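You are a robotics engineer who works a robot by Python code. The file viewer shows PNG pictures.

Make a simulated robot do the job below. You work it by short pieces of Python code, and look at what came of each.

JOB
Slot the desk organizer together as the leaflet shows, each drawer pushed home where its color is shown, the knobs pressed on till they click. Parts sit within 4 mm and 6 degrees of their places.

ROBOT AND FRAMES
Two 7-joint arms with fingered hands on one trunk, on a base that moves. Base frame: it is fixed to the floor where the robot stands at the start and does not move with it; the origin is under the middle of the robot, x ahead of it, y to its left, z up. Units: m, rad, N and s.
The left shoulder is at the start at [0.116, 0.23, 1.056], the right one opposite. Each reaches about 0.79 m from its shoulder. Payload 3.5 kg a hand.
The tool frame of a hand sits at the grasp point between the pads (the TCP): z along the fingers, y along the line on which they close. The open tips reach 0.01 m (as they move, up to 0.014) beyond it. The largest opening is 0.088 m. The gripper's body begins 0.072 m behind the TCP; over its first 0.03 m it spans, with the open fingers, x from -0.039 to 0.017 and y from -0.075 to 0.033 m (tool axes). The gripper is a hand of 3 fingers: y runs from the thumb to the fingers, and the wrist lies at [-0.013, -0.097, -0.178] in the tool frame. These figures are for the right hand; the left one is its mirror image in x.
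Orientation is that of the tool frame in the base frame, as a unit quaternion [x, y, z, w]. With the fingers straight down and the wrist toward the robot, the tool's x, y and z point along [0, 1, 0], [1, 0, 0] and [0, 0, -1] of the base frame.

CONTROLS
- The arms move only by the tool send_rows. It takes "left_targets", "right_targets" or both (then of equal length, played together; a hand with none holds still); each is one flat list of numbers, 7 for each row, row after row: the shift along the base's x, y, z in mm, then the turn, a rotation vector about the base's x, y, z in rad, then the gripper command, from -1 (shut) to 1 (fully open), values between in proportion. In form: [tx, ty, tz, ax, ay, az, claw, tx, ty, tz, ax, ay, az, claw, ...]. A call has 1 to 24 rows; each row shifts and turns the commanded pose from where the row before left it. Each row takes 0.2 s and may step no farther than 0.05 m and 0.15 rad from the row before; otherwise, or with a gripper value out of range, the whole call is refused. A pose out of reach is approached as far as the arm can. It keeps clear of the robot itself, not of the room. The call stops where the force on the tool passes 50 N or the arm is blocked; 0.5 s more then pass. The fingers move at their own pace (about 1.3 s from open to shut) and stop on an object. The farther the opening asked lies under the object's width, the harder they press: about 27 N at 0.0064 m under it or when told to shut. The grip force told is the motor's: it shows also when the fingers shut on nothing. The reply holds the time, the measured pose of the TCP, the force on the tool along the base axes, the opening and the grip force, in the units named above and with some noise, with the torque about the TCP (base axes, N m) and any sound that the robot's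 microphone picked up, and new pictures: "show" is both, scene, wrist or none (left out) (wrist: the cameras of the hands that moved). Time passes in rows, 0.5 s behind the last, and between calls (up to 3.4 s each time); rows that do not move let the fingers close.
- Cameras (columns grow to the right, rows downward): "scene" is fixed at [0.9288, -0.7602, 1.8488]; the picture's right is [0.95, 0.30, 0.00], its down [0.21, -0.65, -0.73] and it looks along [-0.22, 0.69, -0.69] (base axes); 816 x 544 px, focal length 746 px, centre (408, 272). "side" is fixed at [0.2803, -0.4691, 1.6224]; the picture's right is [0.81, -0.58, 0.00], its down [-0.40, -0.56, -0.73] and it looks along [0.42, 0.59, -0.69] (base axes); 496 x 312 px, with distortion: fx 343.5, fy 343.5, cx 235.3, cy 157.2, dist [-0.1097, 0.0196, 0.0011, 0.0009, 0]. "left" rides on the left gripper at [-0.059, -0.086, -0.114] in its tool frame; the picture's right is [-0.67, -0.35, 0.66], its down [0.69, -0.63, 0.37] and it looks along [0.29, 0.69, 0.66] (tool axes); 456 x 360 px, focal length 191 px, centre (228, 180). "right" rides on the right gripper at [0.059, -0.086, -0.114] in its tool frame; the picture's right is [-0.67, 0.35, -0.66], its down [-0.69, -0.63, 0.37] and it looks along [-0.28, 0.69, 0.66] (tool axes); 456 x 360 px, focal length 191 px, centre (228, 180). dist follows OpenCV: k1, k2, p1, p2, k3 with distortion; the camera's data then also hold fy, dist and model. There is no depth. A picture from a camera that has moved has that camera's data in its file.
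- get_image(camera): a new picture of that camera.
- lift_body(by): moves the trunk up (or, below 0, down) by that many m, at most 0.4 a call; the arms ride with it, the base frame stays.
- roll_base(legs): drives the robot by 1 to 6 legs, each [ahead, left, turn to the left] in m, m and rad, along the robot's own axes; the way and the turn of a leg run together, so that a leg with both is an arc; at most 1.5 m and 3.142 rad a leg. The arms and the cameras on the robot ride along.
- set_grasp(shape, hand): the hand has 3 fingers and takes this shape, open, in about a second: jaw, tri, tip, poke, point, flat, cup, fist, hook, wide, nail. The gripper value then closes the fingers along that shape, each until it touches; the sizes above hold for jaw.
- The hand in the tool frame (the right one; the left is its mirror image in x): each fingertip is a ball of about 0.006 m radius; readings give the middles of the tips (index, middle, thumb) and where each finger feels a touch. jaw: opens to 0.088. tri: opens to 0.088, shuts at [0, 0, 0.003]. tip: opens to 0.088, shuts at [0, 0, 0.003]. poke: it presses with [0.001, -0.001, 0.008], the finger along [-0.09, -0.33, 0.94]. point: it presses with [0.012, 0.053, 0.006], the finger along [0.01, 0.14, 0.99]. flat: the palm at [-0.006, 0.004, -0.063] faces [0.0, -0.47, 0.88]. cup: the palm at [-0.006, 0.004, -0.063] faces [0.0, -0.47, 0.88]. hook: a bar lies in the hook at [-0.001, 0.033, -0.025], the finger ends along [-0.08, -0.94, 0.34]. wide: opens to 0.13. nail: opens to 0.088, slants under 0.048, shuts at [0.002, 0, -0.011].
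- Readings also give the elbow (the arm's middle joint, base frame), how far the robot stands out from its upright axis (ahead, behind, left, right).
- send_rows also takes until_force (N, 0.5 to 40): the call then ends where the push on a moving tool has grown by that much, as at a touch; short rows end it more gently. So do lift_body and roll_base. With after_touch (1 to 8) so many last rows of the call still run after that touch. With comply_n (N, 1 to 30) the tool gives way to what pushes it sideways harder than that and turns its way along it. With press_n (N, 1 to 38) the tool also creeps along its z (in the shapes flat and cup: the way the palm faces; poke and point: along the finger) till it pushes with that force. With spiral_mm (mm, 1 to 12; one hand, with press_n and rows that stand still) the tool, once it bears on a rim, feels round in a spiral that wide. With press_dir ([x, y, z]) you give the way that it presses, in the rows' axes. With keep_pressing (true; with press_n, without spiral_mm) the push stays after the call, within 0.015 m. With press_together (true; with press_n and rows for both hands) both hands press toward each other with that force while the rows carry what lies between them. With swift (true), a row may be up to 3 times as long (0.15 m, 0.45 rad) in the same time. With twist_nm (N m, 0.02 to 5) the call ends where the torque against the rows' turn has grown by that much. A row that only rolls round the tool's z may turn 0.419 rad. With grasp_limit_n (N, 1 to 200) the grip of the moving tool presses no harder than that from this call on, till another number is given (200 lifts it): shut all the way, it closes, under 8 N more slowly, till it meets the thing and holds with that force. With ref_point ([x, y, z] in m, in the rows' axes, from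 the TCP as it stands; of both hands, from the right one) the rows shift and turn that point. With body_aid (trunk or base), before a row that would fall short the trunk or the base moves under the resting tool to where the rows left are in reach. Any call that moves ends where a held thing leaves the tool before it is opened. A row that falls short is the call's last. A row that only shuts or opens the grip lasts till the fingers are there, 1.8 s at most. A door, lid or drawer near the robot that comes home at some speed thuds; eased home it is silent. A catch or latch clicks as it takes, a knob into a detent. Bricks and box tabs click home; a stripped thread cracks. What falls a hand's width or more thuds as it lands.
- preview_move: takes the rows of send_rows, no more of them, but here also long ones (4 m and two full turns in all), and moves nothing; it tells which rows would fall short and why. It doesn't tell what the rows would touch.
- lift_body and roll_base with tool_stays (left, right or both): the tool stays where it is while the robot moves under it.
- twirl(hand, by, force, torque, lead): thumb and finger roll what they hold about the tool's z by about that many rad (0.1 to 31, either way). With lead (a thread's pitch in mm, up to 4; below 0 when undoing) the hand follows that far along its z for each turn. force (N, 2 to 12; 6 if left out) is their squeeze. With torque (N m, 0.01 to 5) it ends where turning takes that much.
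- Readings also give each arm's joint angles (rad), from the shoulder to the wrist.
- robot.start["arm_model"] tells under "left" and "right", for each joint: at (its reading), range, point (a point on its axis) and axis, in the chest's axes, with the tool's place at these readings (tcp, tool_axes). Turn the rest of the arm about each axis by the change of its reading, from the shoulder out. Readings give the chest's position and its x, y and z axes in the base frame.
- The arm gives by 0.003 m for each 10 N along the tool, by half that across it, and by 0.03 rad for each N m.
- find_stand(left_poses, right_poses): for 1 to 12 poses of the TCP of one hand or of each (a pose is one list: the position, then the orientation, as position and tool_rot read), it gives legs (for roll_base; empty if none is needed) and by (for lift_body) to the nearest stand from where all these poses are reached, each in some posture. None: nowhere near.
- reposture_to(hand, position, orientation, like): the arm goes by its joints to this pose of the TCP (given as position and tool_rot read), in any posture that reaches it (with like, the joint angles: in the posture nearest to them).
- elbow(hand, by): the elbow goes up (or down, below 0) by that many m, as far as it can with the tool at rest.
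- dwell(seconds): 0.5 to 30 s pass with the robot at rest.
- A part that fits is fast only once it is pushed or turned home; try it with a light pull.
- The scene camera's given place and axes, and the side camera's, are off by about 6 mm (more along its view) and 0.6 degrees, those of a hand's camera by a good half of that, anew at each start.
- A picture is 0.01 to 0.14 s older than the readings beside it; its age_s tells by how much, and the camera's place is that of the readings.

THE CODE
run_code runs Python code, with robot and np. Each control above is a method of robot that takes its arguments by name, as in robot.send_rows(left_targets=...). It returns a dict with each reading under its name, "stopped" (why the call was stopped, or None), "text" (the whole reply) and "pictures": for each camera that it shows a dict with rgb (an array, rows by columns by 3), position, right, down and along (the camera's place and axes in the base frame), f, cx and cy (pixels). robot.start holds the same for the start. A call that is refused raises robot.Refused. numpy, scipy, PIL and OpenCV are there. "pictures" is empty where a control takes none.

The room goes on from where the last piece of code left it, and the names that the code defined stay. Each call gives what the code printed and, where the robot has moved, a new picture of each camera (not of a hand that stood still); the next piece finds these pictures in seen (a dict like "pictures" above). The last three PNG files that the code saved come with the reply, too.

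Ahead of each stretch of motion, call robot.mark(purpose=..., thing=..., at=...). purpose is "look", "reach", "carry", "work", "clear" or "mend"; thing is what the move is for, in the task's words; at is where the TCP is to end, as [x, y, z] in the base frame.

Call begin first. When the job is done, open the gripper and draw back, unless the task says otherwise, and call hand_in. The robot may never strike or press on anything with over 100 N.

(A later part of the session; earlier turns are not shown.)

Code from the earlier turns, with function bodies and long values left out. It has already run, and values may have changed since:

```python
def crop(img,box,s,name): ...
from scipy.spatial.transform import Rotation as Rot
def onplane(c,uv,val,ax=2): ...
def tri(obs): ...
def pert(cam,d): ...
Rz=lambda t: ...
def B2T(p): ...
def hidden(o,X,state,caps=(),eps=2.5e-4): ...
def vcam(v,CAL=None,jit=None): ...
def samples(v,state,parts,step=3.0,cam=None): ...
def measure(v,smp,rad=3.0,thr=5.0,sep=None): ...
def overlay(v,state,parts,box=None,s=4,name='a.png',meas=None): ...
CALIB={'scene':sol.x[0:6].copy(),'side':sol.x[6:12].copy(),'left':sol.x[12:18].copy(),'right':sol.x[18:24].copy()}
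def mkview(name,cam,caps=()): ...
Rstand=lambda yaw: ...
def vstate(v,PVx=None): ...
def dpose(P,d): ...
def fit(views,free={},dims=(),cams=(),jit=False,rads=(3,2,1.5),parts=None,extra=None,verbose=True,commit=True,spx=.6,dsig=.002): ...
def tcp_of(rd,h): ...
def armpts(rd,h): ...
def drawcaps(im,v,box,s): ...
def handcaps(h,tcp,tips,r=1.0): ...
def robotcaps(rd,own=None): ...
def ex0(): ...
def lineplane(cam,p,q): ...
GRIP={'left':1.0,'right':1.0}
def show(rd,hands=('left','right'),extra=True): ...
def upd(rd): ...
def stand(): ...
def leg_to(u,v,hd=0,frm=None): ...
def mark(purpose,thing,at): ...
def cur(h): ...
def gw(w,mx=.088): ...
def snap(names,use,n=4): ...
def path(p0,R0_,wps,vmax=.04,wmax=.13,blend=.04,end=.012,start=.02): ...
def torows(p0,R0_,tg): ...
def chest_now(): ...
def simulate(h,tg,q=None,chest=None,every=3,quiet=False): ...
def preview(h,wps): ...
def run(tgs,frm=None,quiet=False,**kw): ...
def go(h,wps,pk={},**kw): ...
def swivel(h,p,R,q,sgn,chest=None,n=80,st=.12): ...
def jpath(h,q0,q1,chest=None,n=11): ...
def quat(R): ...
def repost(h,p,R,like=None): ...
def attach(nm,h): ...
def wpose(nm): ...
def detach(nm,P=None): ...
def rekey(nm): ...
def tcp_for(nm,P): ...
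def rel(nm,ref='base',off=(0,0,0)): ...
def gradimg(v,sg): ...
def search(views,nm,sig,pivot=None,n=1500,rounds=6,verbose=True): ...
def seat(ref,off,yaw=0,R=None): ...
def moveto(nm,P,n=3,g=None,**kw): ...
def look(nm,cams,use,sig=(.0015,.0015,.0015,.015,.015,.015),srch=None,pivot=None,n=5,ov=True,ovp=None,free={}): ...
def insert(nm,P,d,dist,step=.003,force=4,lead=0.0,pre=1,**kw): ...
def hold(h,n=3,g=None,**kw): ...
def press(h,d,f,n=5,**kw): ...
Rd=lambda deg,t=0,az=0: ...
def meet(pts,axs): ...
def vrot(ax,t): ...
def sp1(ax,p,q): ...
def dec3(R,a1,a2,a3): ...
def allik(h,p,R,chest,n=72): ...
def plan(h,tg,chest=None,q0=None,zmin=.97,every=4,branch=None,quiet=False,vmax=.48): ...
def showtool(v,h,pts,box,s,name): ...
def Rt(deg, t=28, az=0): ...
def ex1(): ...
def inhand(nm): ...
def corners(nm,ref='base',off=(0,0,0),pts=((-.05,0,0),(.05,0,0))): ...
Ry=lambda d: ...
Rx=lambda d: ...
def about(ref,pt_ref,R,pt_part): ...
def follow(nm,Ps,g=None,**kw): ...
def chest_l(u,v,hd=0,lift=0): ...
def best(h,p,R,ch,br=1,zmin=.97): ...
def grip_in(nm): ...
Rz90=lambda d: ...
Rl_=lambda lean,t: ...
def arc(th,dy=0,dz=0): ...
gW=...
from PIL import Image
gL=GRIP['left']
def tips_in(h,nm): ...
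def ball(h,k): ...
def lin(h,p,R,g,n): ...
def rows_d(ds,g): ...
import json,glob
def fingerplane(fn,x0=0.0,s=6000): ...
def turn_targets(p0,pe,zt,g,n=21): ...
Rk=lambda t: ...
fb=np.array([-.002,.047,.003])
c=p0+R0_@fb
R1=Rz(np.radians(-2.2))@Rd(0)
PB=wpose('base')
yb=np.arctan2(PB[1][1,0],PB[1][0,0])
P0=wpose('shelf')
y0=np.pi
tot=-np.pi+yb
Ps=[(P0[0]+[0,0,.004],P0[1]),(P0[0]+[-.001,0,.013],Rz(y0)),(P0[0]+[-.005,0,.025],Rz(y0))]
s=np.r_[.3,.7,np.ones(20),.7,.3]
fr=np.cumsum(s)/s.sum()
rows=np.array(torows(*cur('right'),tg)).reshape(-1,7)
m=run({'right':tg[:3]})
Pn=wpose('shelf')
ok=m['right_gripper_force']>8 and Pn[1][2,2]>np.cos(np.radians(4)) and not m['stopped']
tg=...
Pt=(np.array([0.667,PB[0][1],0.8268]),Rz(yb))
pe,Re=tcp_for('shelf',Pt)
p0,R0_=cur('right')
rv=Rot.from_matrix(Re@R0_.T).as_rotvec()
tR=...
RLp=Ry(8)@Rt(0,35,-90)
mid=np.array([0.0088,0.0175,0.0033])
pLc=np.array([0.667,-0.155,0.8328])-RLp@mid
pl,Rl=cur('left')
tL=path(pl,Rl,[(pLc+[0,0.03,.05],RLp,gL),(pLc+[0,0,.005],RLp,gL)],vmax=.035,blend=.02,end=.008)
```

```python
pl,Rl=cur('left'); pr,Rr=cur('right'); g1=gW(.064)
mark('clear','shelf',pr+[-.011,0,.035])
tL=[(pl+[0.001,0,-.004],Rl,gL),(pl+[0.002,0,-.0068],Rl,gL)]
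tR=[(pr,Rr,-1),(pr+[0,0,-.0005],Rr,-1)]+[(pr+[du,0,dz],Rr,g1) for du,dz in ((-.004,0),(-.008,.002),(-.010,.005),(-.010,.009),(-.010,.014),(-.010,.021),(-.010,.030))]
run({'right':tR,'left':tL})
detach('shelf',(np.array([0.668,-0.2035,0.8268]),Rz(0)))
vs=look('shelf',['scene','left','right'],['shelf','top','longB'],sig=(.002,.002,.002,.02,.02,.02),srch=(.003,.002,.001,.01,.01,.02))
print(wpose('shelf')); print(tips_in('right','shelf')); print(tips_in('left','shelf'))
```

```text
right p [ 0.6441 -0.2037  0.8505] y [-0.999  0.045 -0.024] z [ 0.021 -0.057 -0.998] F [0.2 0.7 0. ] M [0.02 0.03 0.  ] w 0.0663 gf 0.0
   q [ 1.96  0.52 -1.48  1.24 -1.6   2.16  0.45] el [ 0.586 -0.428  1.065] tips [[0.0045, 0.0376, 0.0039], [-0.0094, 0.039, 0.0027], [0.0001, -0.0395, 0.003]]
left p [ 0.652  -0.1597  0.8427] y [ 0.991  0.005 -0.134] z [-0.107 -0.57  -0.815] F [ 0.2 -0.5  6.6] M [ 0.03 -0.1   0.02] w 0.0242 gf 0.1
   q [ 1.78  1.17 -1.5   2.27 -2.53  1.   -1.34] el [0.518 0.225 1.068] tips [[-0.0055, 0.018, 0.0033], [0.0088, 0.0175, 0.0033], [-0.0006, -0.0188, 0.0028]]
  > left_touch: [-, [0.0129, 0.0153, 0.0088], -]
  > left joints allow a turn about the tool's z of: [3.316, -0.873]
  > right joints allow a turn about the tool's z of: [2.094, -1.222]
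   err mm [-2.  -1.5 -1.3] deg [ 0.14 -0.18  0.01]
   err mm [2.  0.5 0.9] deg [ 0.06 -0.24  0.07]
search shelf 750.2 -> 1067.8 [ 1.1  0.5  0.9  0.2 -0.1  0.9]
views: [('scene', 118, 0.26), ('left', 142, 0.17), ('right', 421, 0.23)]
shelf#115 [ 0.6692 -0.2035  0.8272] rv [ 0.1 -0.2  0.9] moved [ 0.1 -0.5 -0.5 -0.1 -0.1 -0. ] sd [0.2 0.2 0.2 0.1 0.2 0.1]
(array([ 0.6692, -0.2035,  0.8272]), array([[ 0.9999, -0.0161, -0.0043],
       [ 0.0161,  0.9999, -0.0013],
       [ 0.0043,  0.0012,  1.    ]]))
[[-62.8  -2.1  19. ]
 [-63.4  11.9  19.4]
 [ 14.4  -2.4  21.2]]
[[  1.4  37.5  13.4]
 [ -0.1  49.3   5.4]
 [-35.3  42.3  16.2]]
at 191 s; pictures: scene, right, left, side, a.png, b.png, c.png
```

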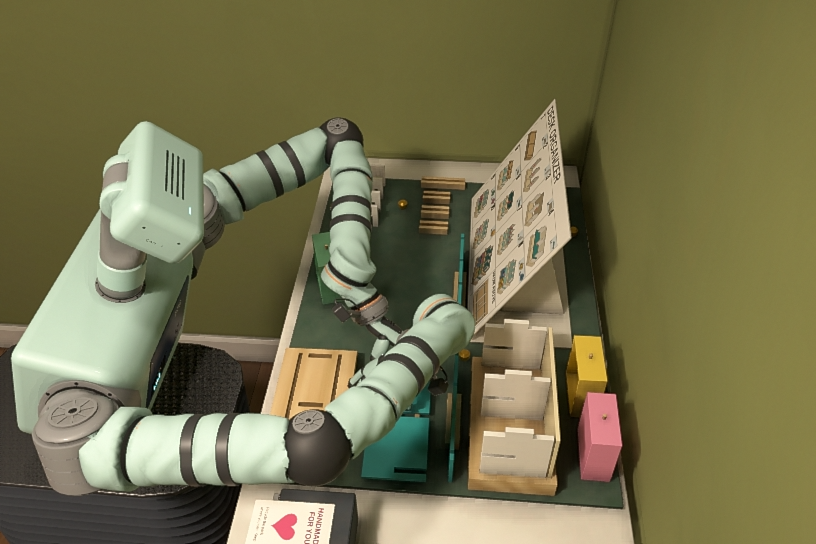

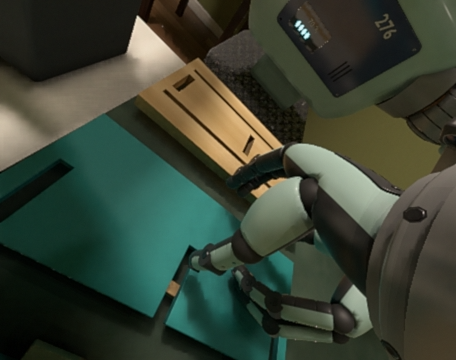

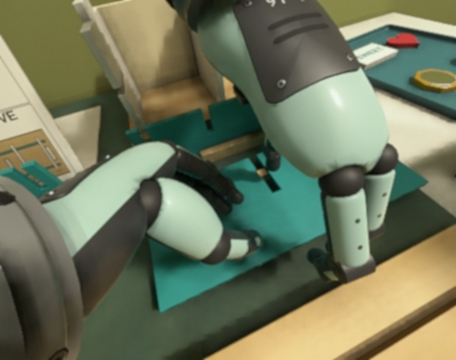

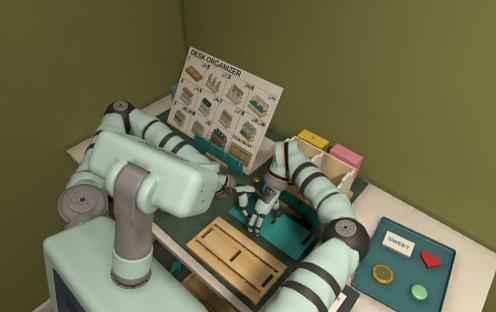

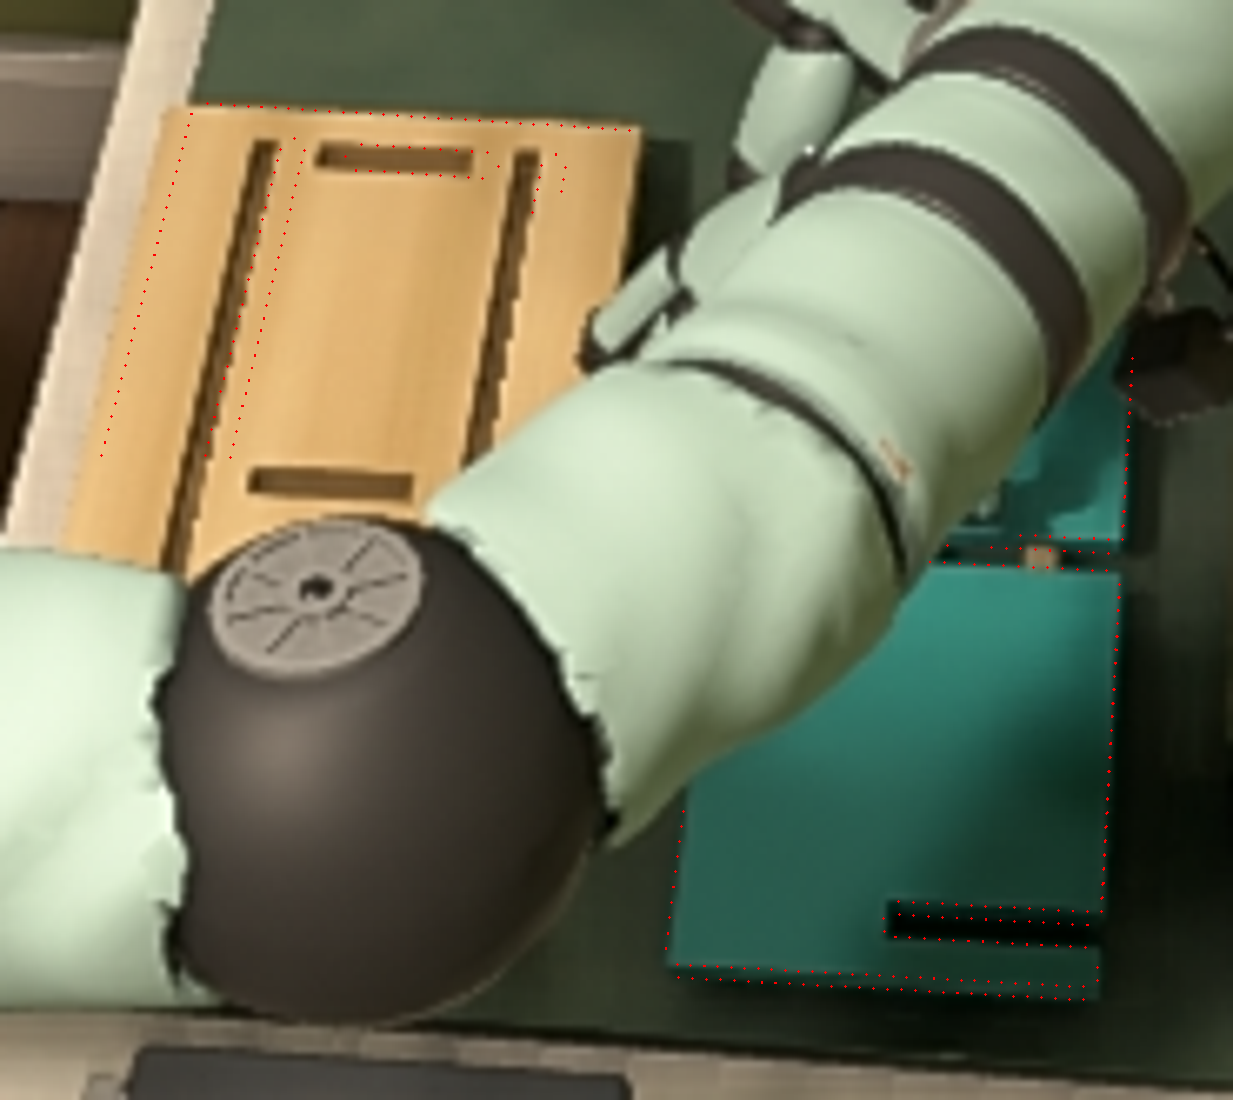

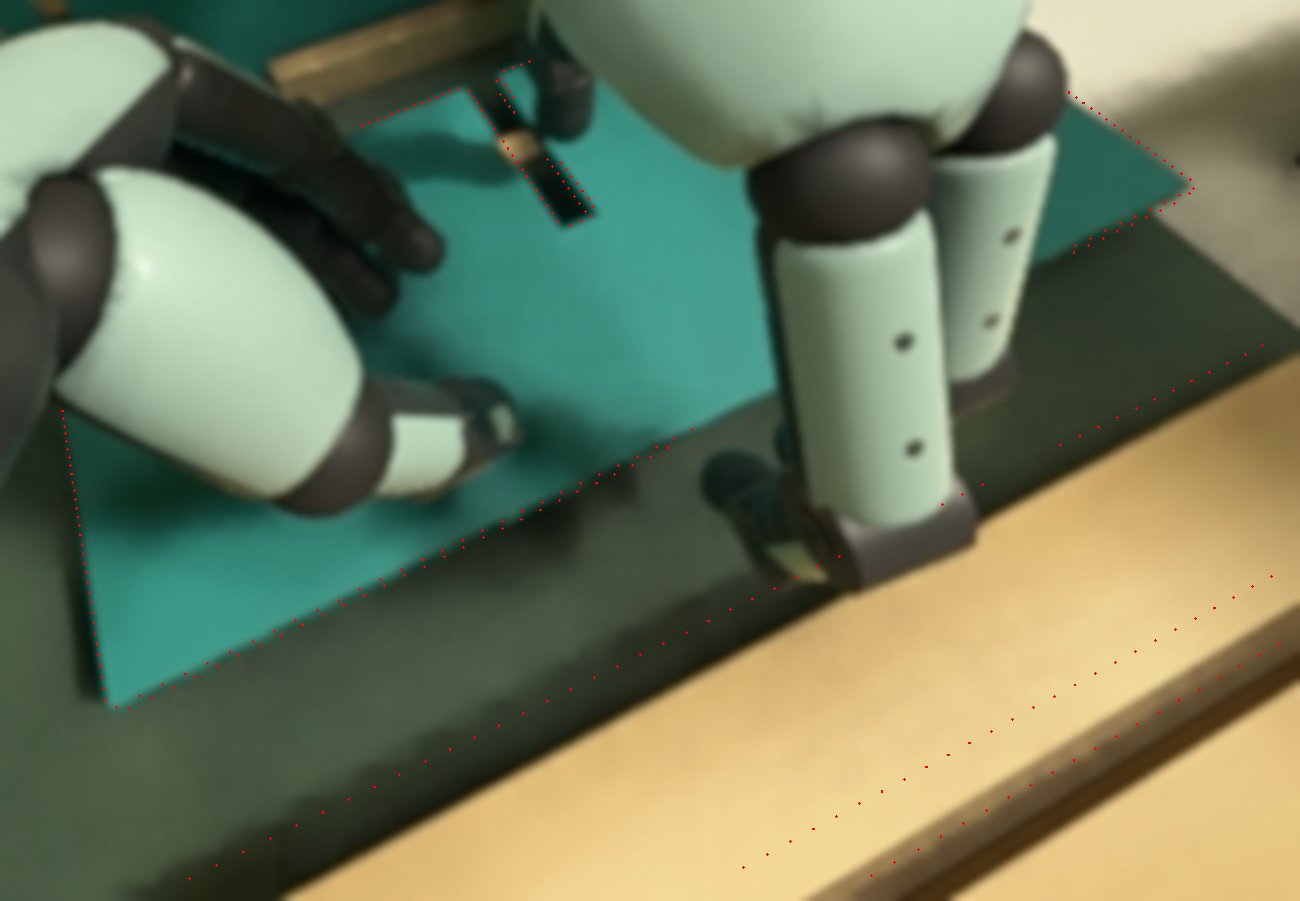

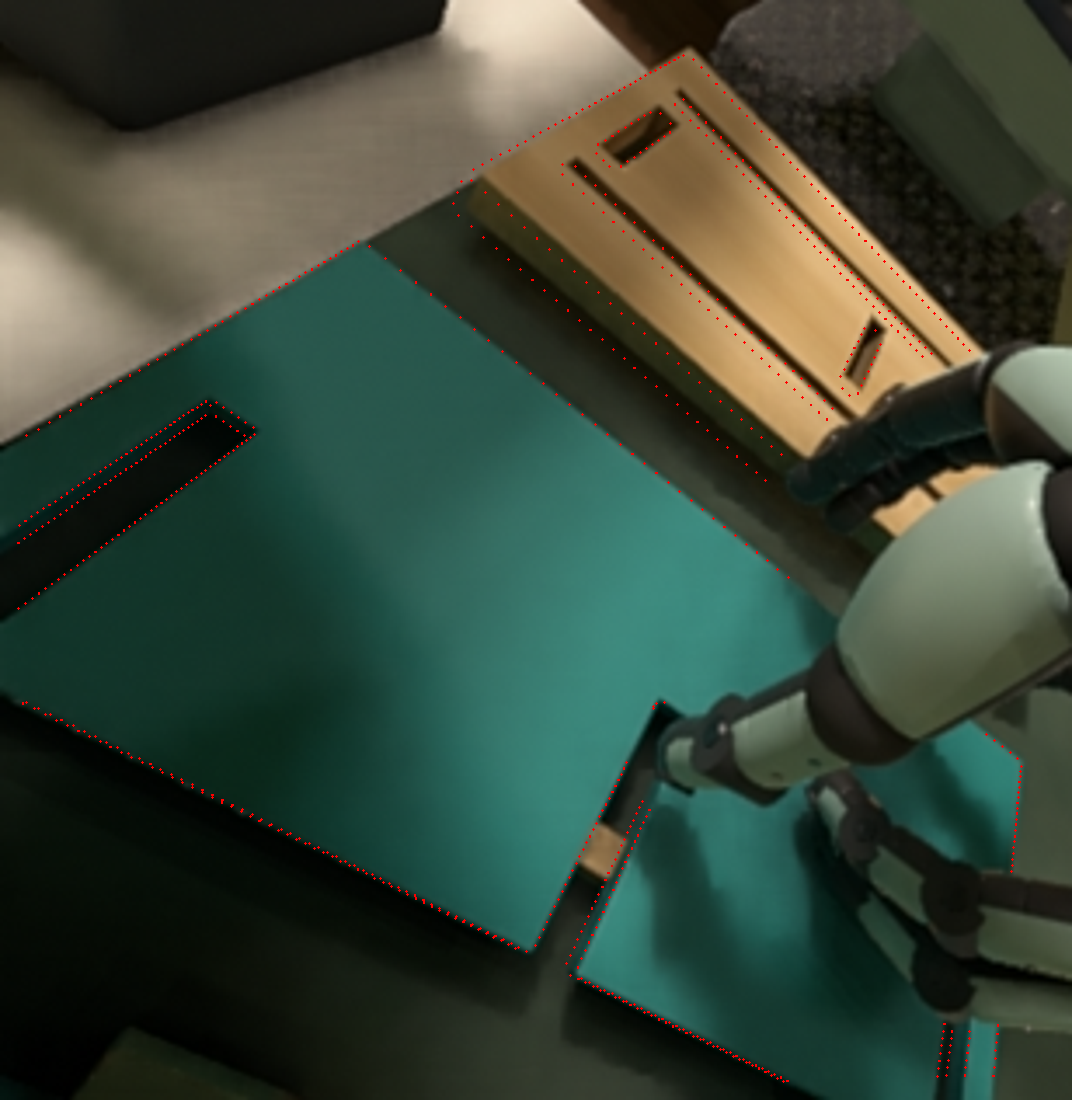

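```python
vs=look('top',['scene','right'],['shelf','top'],sig=(.002,.002,0,0,0,.02),srch=(.006,.002,0,0,0,.02),ov=False); print(wpose('top'))
Ps=wpose('shelf'); ys=np.arctan2(Ps[1][1,0],Ps[1][0,0])
RLs=Rx(-10)@Rd(3.6); RRs=Rx(10)@Rd(-3.6); print(RLs[:,2],RRs[:,2])
gL=gw(.046); gR=gW(.046)
pLe=np.r_[(Ps[0]+Rz(ys)@np.array([-.011,.133,0]))[:2],.8252]; pRe=np.r_[(Ps[0]+Rz(ys)@np.array([-.011,-.133,0]))[:2],.8252]; print(pLe,pRe)
RL1=Rz(ys)@RLs; RR1=Rz(ys)@RRs
pl,Rl=cur('left'); pr,Rr=cur('right')
tL=[(pl+[0,0,.006],Rl,GRIP['left'])]+path(pl+[0,0,.006],Rl,[(pl+[0,.015,.02],Rl,gL),(pLe+[0,0,.035],RL1,gL),(pLe+[0,0,.025],RL1,gL)],vmax=.025,blend=.012,end=.008)
tR=[(pr+[0,-.004,.010],Rr,gR),(np.array([.648,-.222,.869]),Rd(184),gR)]
s=np.r_[.5,np.ones(9),.6]; fr=np.cumsum(s)/s.sum()
for f in fr:
    vv=np.interp(f,[0,.25,.6,1],[-.222,-.255,-.275,pRe[1]+.002]); 
    tR.append((np.array([.648+(pRe[0]-.648)*f,vv,.872-.008*max(0,f-.7)/.3]),Rx(10*max(0,f-.5)*2)@Rd(184+f*(176-3.6+np.degrees(ys))),gR))
tR+=[(pRe+[0,0,.028],RR1,gR),(pRe+[0,0,.025],RR1,gR)]
print(len(tL),len(tR)); simulate('left',tL,every=3); simulate('right',tR,every=3)
```

```text
search top 432.6 -> 833.0 [-6.5  0.7  0.  -0.   0.   0.9]
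views: [('scene', 134, 0.14), ('right', 524, 0.19)]
top#116 [ 0.5216 -0.2018  0.8348] rv [0.  0.  0.9] moved [ 0.9 -0.4  0.   0.   0.   0.1] sd [0.2 0.2 0.  0.  0.  0.1]
(array([ 0.5216, -0.2018,  0.8348]), array([[ 0.9999, -0.0153,  0.    ],
       [ 0.0153,  0.9999,  0.    ],
       [ 0.    ,  0.    ,  1.    ]]))
[ 0.     -0.1736 -0.9848] [ 0.      0.1736 -0.9848]
[ 0.6561 -0.0707  0.8252] [ 0.6604 -0.3367  0.8252]
7 15
0 ok [ 0.652 -0.16   0.849] q [ 1.79  1.17 -1.5   2.26 -2.5   0.99 -1.36] el [0.52 0.23 1.07] wr [ 0.57 -0.05  1.  ]
3 ok [ 0.654 -0.105  0.861] q [ 1.94  1.26 -1.59  2.31 -2.46  1.17 -1.55] el [0.5  0.24 1.1 ] wr [ 0.57 -0.03  1.03]
6 ok [ 0.656 -0.071  0.85 ] q [ 2.02  1.25 -1.69  2.34 -2.56  1.35 -1.65] el [0.5  0.23 1.12] wr [ 0.56 -0.03  1.02]
0 ok [ 0.644 -0.208  0.86 ] q [ 1.97  0.53 -1.48  1.23 -1.6   2.18  0.43] el [ 0.58 -0.43  1.07] wr [ 0.74 -0.19  1.04]
3 ok [ 0.65  -0.242  0.872] q [ 2.13  0.53 -1.71  1.27 -1.71  2.37 -0.3 ] el [ 0.58 -0.42  1.11] wr [ 0.73 -0.18  1.05]
6 ok [ 0.654 -0.266  0.872] q [ 2.3   0.56 -1.86  1.58 -1.93  2.22 -0.9 ] el [ 0.56 -0.42  1.16] wr [ 0.66 -0.17  1.05]
9 ok [ 0.657 -0.296  0.871] q [ 2.34  0.86 -1.87  2.07 -2.21  1.77 -1.2 ] el [ 0.54 -0.5   1.18] wr [ 0.58 -0.25  1.05]
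12 ok [ 0.66  -0.335  0.864] q [ 2.24  1.3  -1.92  2.33 -2.45  1.16 -1.61] el [ 0.48 -0.62  1.16] wr [ 0.56 -0.37  1.04]
14 ok [ 0.66  -0.337  0.85 ] q [ 2.2   1.29 -1.94  2.33 -2.5   1.15 -1.58] el [ 0.49 -0.62  1.15] wr [ 0.56 -0.38  1.02]
at 191 s; pictures: none, as the robot has not moved
```

```python
def loadcam(n,name):
    j=json.load(open('pics/%d_%s.json'%(n,name))); j['rgb']=np.array(Image.open('pics/%d_%s.png'%(n,name)).convert('RGB'))
    for k in ('position','right','down','along'): j[k]=np.array(j[k])
    return pert(j,CALIB[name])
cr=loadcam(801,'right'); crop(cr['rgb'],(80,0,300,180),6,'a.png')
vs=snap(['scene','side'],['shelf'],n=6); cs,cd=[vcam(v) for v in vs]
crop(vs[0]['cam']['rgb'],(230,460,390,544),8,'b.png'); crop(vs[1]['cam']['rgb'],(260,240,380,312),10,'c.png')
```

```text
at 191 s; pictures: a.png, b.png, c.png
```

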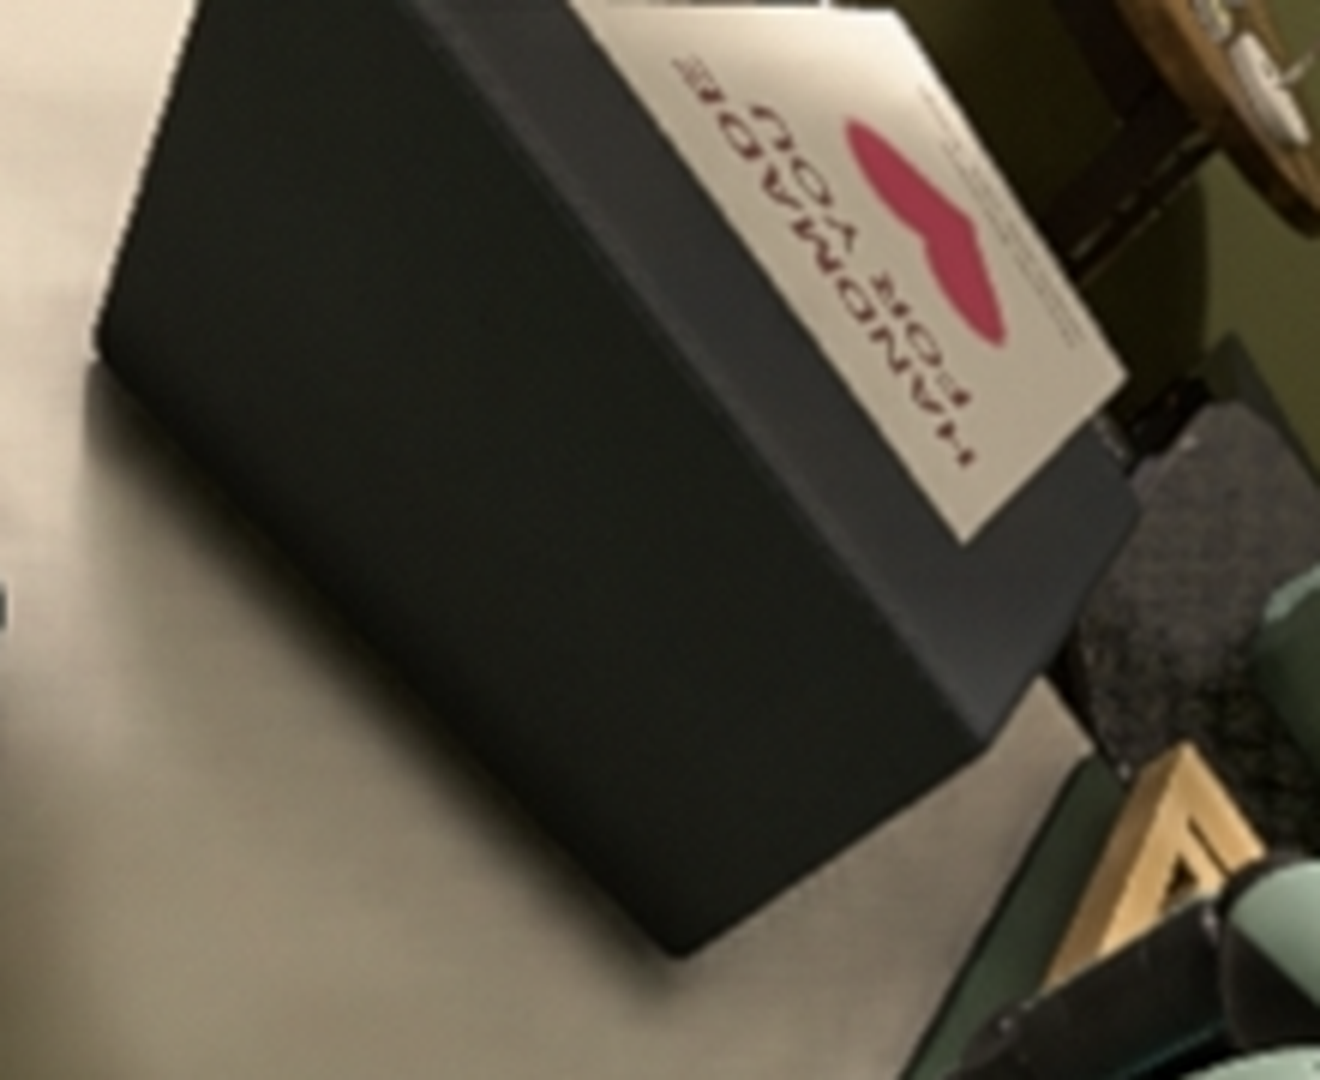

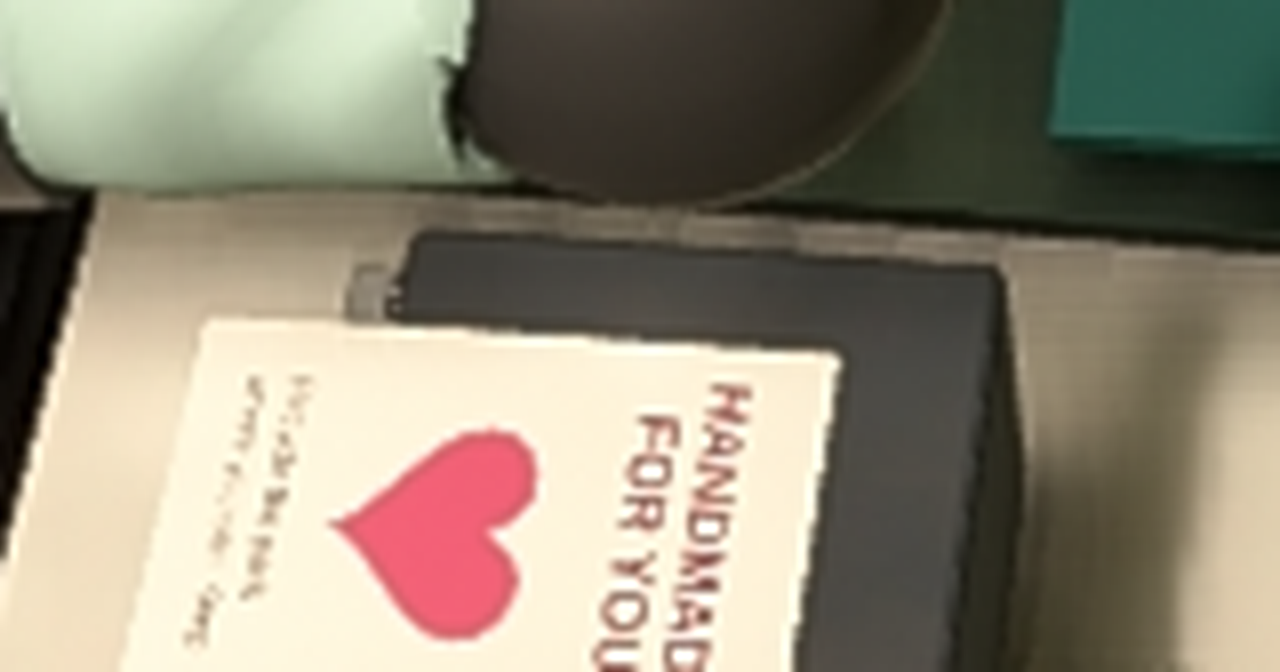

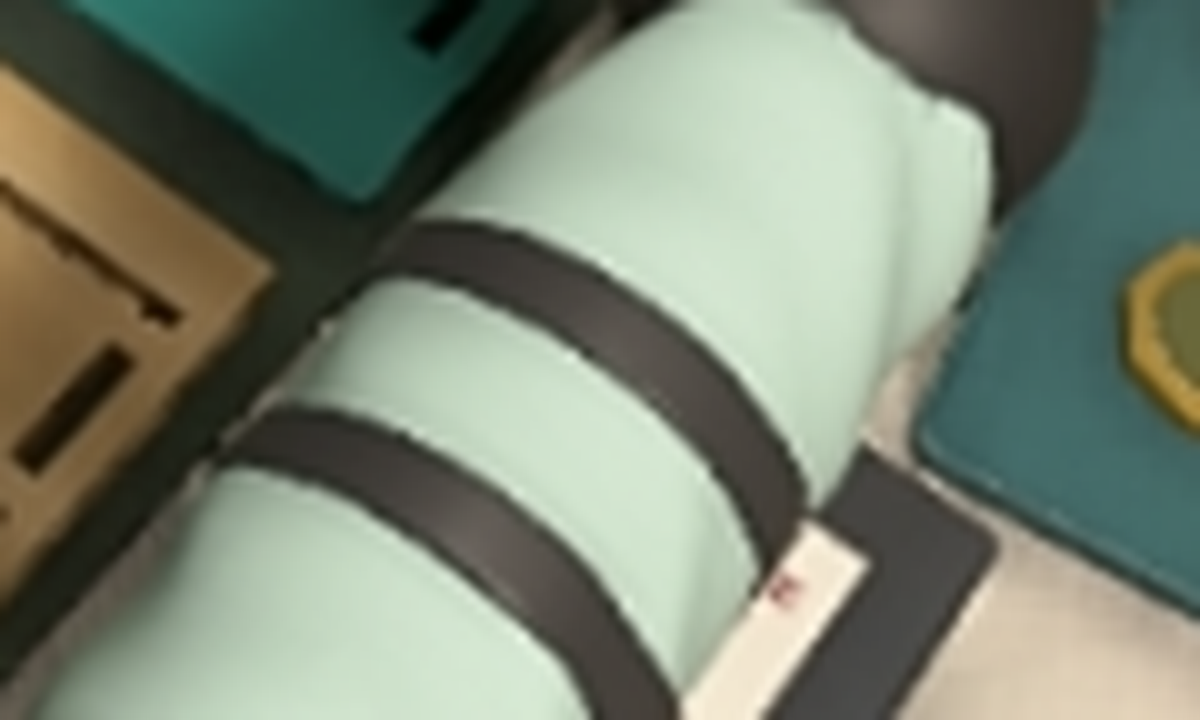

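```python
def T(obs):
    r=tri(obs); X=r[0] if isinstance(r,tuple) else r; return B2T(X).round(4)
for nm,a,b in [('corner',(985,745),(1000,268)),('corner2',(1138,510),(415,232)),('card',(965,545),(842,354)),('card2',(1130,375),(203,318))]:
    print(nm,T([(cr,(80+a[0]/6,a[1]/6)),(cs,(230+b[0]/8,460+b[1]/8))]))
print(B2T(onplane(cr,(80+678/6,960/6),.808)))
```

```text
corner [ 0.6224 -0.3797  0.8739]
corner2 [ 0.5154 -0.3809  0.873 ]
card [ 0.5968 -0.3997  0.8761]
card2 [ 0.4813 -0.4011  0.8754]
[ 0.6267 -0.3799  0.808 ]
at 191 s; pictures: none, as the robot has not moved
```

```python
mark('reach','shelf',pRe)
run({'right':tR,'left':tL},swift=True)
print(tips_in('right','shelf')); print(tips_in('left','shelf'))
tR2=[(pRe+[0,0,d],RR1,gR) for d in (.014,.005,0)]; tL2=[(pLe+[0,0,d],RL1,gL) for d in (.014,.005,0)]
if abs(tips_in('right','shelf')[2,1]+131)<4 and abs(tips_in('left','shelf')[2,1]-131)<4:
    run({'right':tR2,'left':tL2})
vs=look('shelf',['scene','left','right'],['shelf','top','longB'],sig=(.001,.001,.0005,.003,.003,.01))
print(wpose('shelf')); print(tips_in('right','shelf')); print(tips_in('left','shelf'))
```

```text
right p [ 0.661  -0.3356  0.8518] y [ 0.999 -0.048 -0.013] z [-0.004  0.178 -0.984] F [-0.5  0.3  0.6] M [ 0.01 -0.    0.  ] w 0.045 gf 0.0
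   q [ 2.21  1.29 -1.94  2.34 -2.5   1.16 -1.57] el [ 0.482 -0.625  1.152] tips [[0.0047, 0.0288, 0.0036], [-0.0088, 0.0298, 0.0037], [-0.0003, -0.0281, 0.0025]]
left p [ 0.655  -0.071   0.8498] y [ 0.997  0.078 -0.02 ] z [-0.006 -0.177 -0.984] F [ 0.2 -1.1  0.3] M [0.01 0.01 0.02] w 0.0455 gf 0.0
   q [ 2.03  1.26 -1.69  2.35 -2.55  1.35 -1.64] el [0.498 0.231 1.12 ] tips [[-0.0047, 0.0293, 0.004], [0.0097, 0.0291, 0.0031], [-0.0008, -0.0297, 0.0031]]
  > left joints allow a turn about the tool's z of: [0.873, -5.585]
  > right joints allow a turn about the tool's z of: [5.236, -0.698]
   err mm [0.7 1.1 1.6] deg [ 0.26  0.1  -0.15]
   err mm [-1.1 -0.3 -0.4] deg [-0.22  0.49  0.03]
[[  18.8 -128.5   21.6]
 [  18.9 -141.8   19.1]
 [ -38.3 -130.    22.7]]
[[ 17.5 129.3  18.7]
 [ 16.4 143.5  17. ]
 [-41.6 129.6  20.3]]
right p [ 0.6594 -0.3374  0.8231] y [ 0.999 -0.049 -0.01 ] z [-0.001  0.178 -0.984] F [-0.  -0.5  0. ] M [-0.01 -0.04  0.  ] w 0.045 gf 0.0
   q [ 2.14  1.26 -1.95  2.34 -2.61  1.15 -1.51] el [ 0.493 -0.622  1.135] tips [[0.0047, 0.0288, 0.0036], [-0.0088, 0.0298, 0.0037], [-0.0003, -0.0281, 0.0025]]
left p [ 0.6552 -0.0704  0.8249] y [ 0.997  0.081 -0.012] z [ 0.002 -0.174 -0.985] F [-0.4 -0.1  0.6] M [-0.03 -0.04 -0.02] w 0.0455 gf 0.0
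   q [ 1.96  1.23 -1.72  2.34 -2.65  1.34 -1.59] el [0.506 0.226 1.105] tips [[-0.0047, 0.0293, 0.004], [0.0097, 0.0291, 0.0031], [-0.0008, -0.0297, 0.0031]]
  > left joints allow a turn about the tool's z of: [0.873, -5.585]
  > right joints allow a turn about the tool's z of: [5.236, -0.873]
   err mm [-0.9 -0.8 -2.1] deg [ 0.24 -0.06 -0.17]
   err mm [-0.9  0.3 -0.3] deg [-0.01  0.08  0.16]
views: [('scene', 257, 0.14), ('left', 325, 0.14), ('right', 430, 0.2)]
shelf#117 [ 0.6693 -0.2036  0.8273] rv [ 0.1 -0.1  1.1] moved [ 0.1 -0.   0.  -0.   0.1  0.2] sd [0.1 0.1 0.2 0.1 0.1 0.1]
(array([ 0.6693, -0.2036,  0.8273]), array([[ 0.9998, -0.0192, -0.0019],
       [ 0.0192,  0.9998, -0.001 ],
       [ 0.002 ,  0.001 ,  1.    ]]))
[[  16.6 -130.4   -7.1]
 [  16.7 -143.7   -9.6]
 [ -40.5 -131.6   -6.2]]
[[ 18.  129.9  -6. ]
 [ 16.9 144.2  -7.6]
 [-41.1 130.2  -4.9]]
at 196 s; pictures: scene, right, left, side, a.png, b.png, c.png
```

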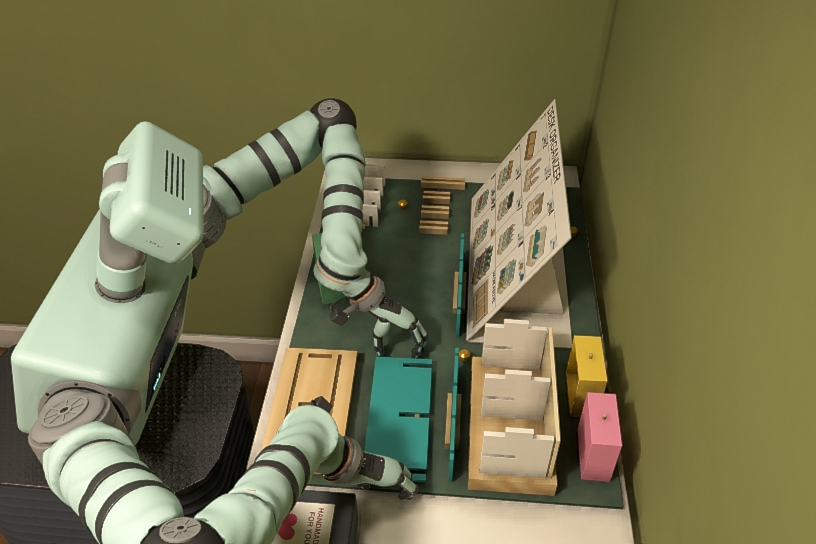

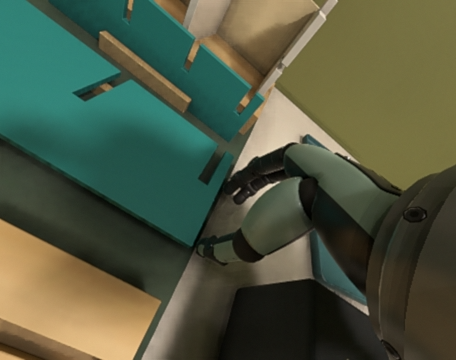

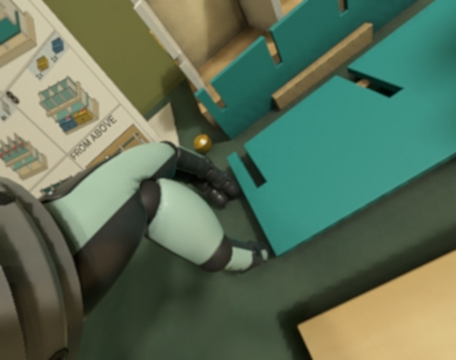

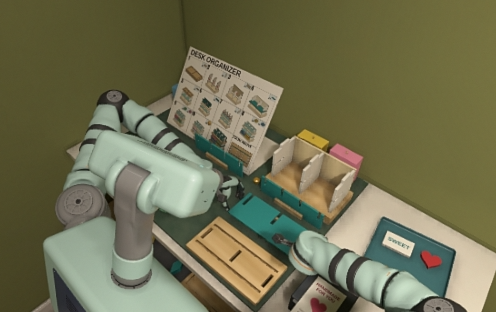

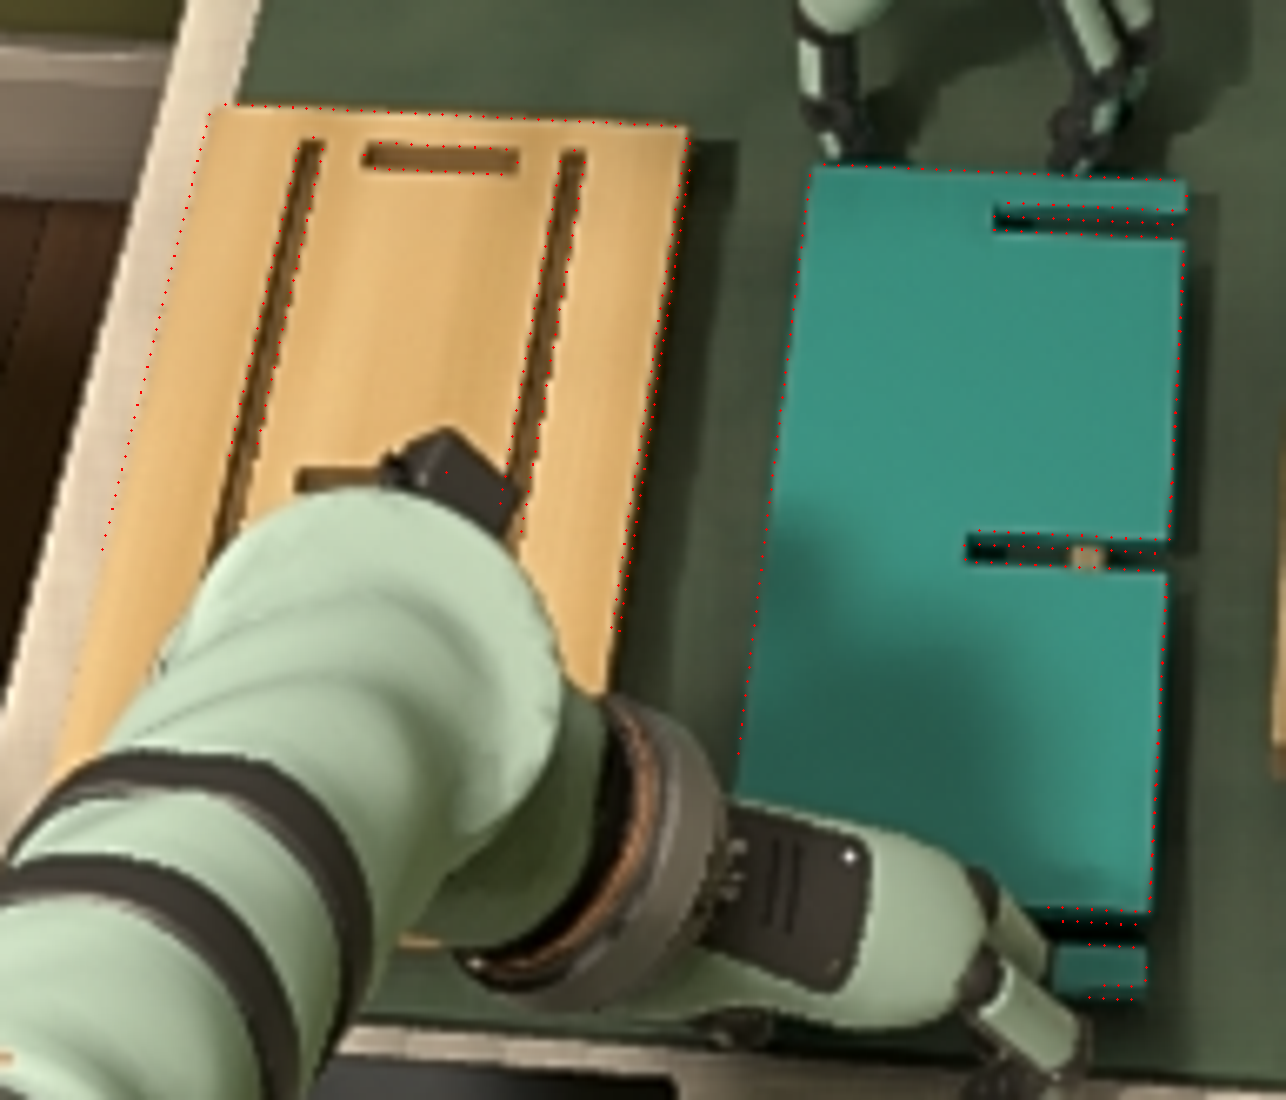

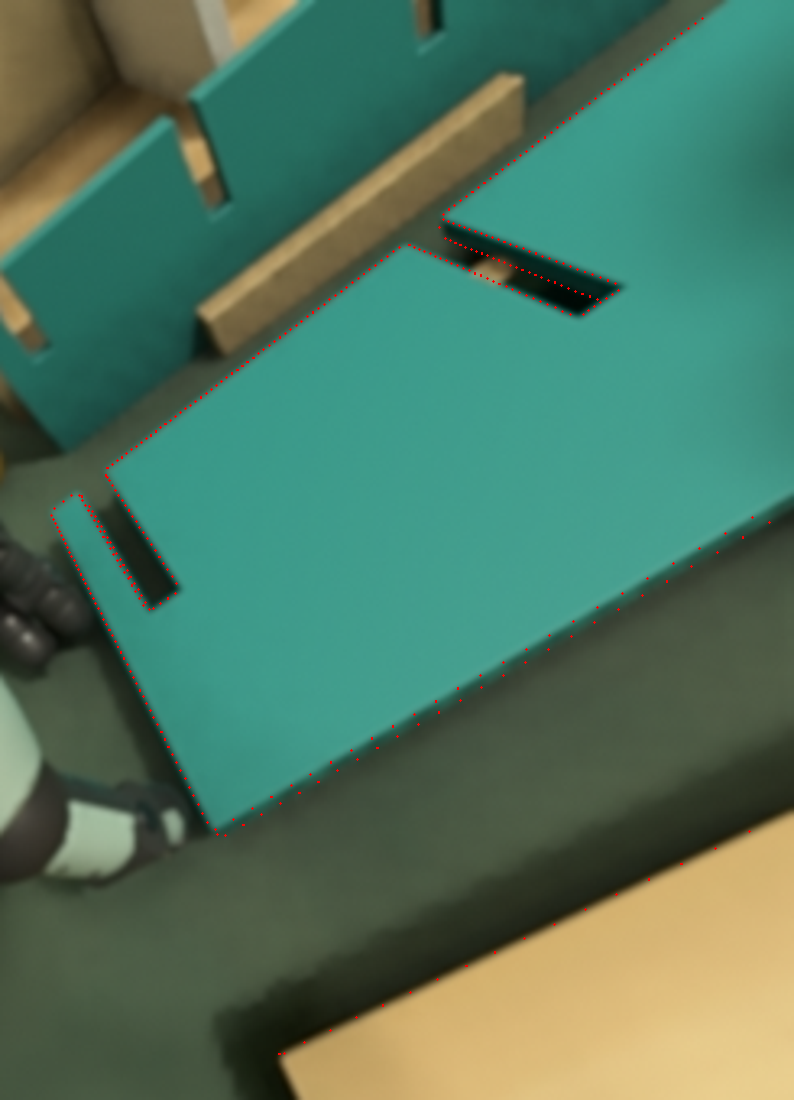

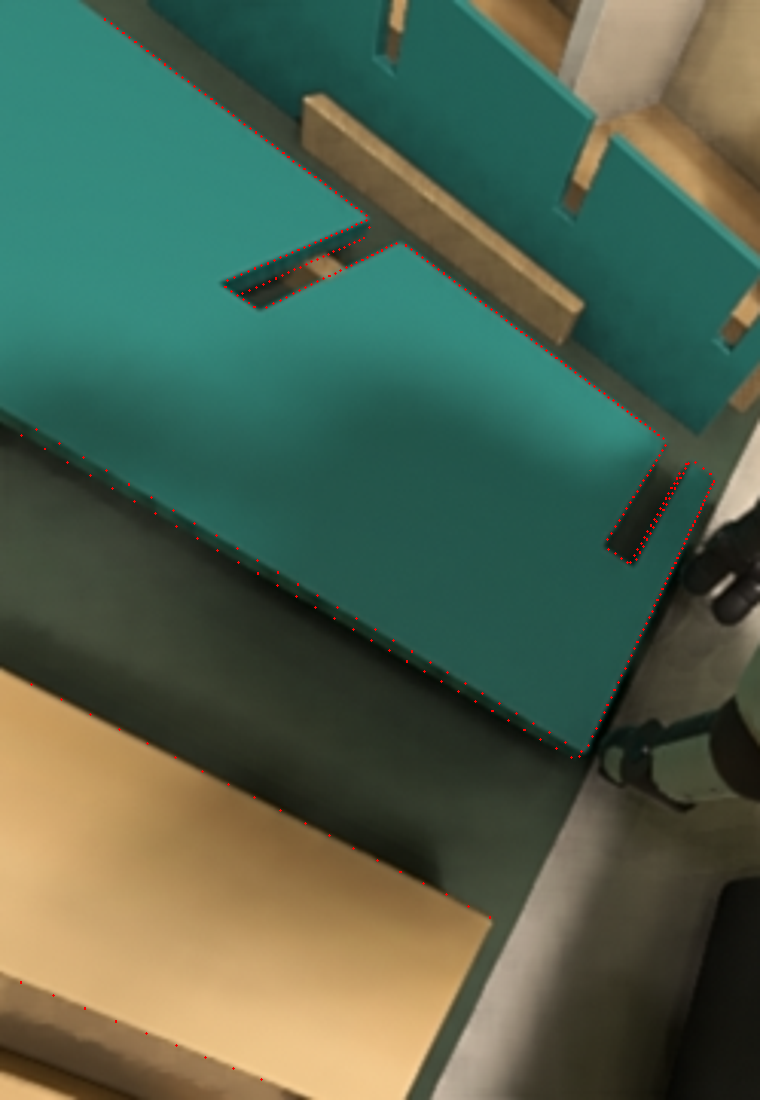

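```python
pl,Rl=cur('left'); pr,Rr=cur('right')
mark('reach','shelf',pr+[0,.006,.001])
run({'right':lin('right',pr+[0.0005,.0060,.0012],Rr,gR,2),'left':lin('left',pl+[0.0005,-.0052,0],Rl,gL,2)},quiet=True)
rd=robot.send_rows(right_targets=[0,0,0,0,0,0,gR]*5,left_targets=[0,0,0,0,0,0,gL]*5,press_n=6,press_together=True); show(upd(rd))
print(tips_in('right','shelf')); print(tips_in('left','shelf'))
```

```text
left p [ 0.6564 -0.0755  0.8242] y [ 0.997  0.081 -0.012] z [ 0.002 -0.174 -0.985] F [ 0.5  4.6 -1.4] M [-0.01  0.05  0.05] w 0.0462 gf 0.0
   q [ 1.97  1.21 -1.72  2.33 -2.65  1.35 -1.59] el [0.51  0.224 1.105] tips [[-0.0048, 0.0294, 0.0039], [0.0097, 0.0291, 0.0031], [0.0011, -0.0297, 0.0018]]
right p [ 0.6605 -0.332   0.8249] y [ 0.999 -0.048 -0.013] z [-0.004  0.175 -0.985] F [ 0.1 -3.8  0.3] M [ 0.    0.01 -0.04] w 0.0458 gf 0.0
   q [ 2.14  1.24 -1.94  2.33 -2.6   1.17 -1.5 ] el [ 0.496 -0.616  1.137] tips [[0.0052, 0.0284, 0.0029], [-0.0088, 0.0298, 0.0037], [-0.0007, -0.0296, 0.0031]]
  > left_mean force: [-0.91, 3.25, -0.05]
  > left_touch: [[-0.0079, 0.0287, 0.0029], -, [-0.0053, -0.0303, 0.0025]]
  > right_mean force: [0.85, -3.28, -0.13]
  > right_touch: [[0.0089, 0.028, 0.0025], -, [0.0049, -0.0307, 0.0041]]
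  > left joints allow a turn about the tool's z of: [0.873, -5.585]
  > right joints allow a turn about the tool's z of: [5.236, -1.047]
[[  17.4 -124.6   -4.6]
 [  17.8 -138.3   -7.8]
 [ -40.9 -126.4   -4.9]]
[[ 19.2 124.7  -6.6]
 [ 18.  139.1  -8.3]
 [-40.2 127.2  -4.7]]
at 198 s; pictures: scene, right, left, side
```

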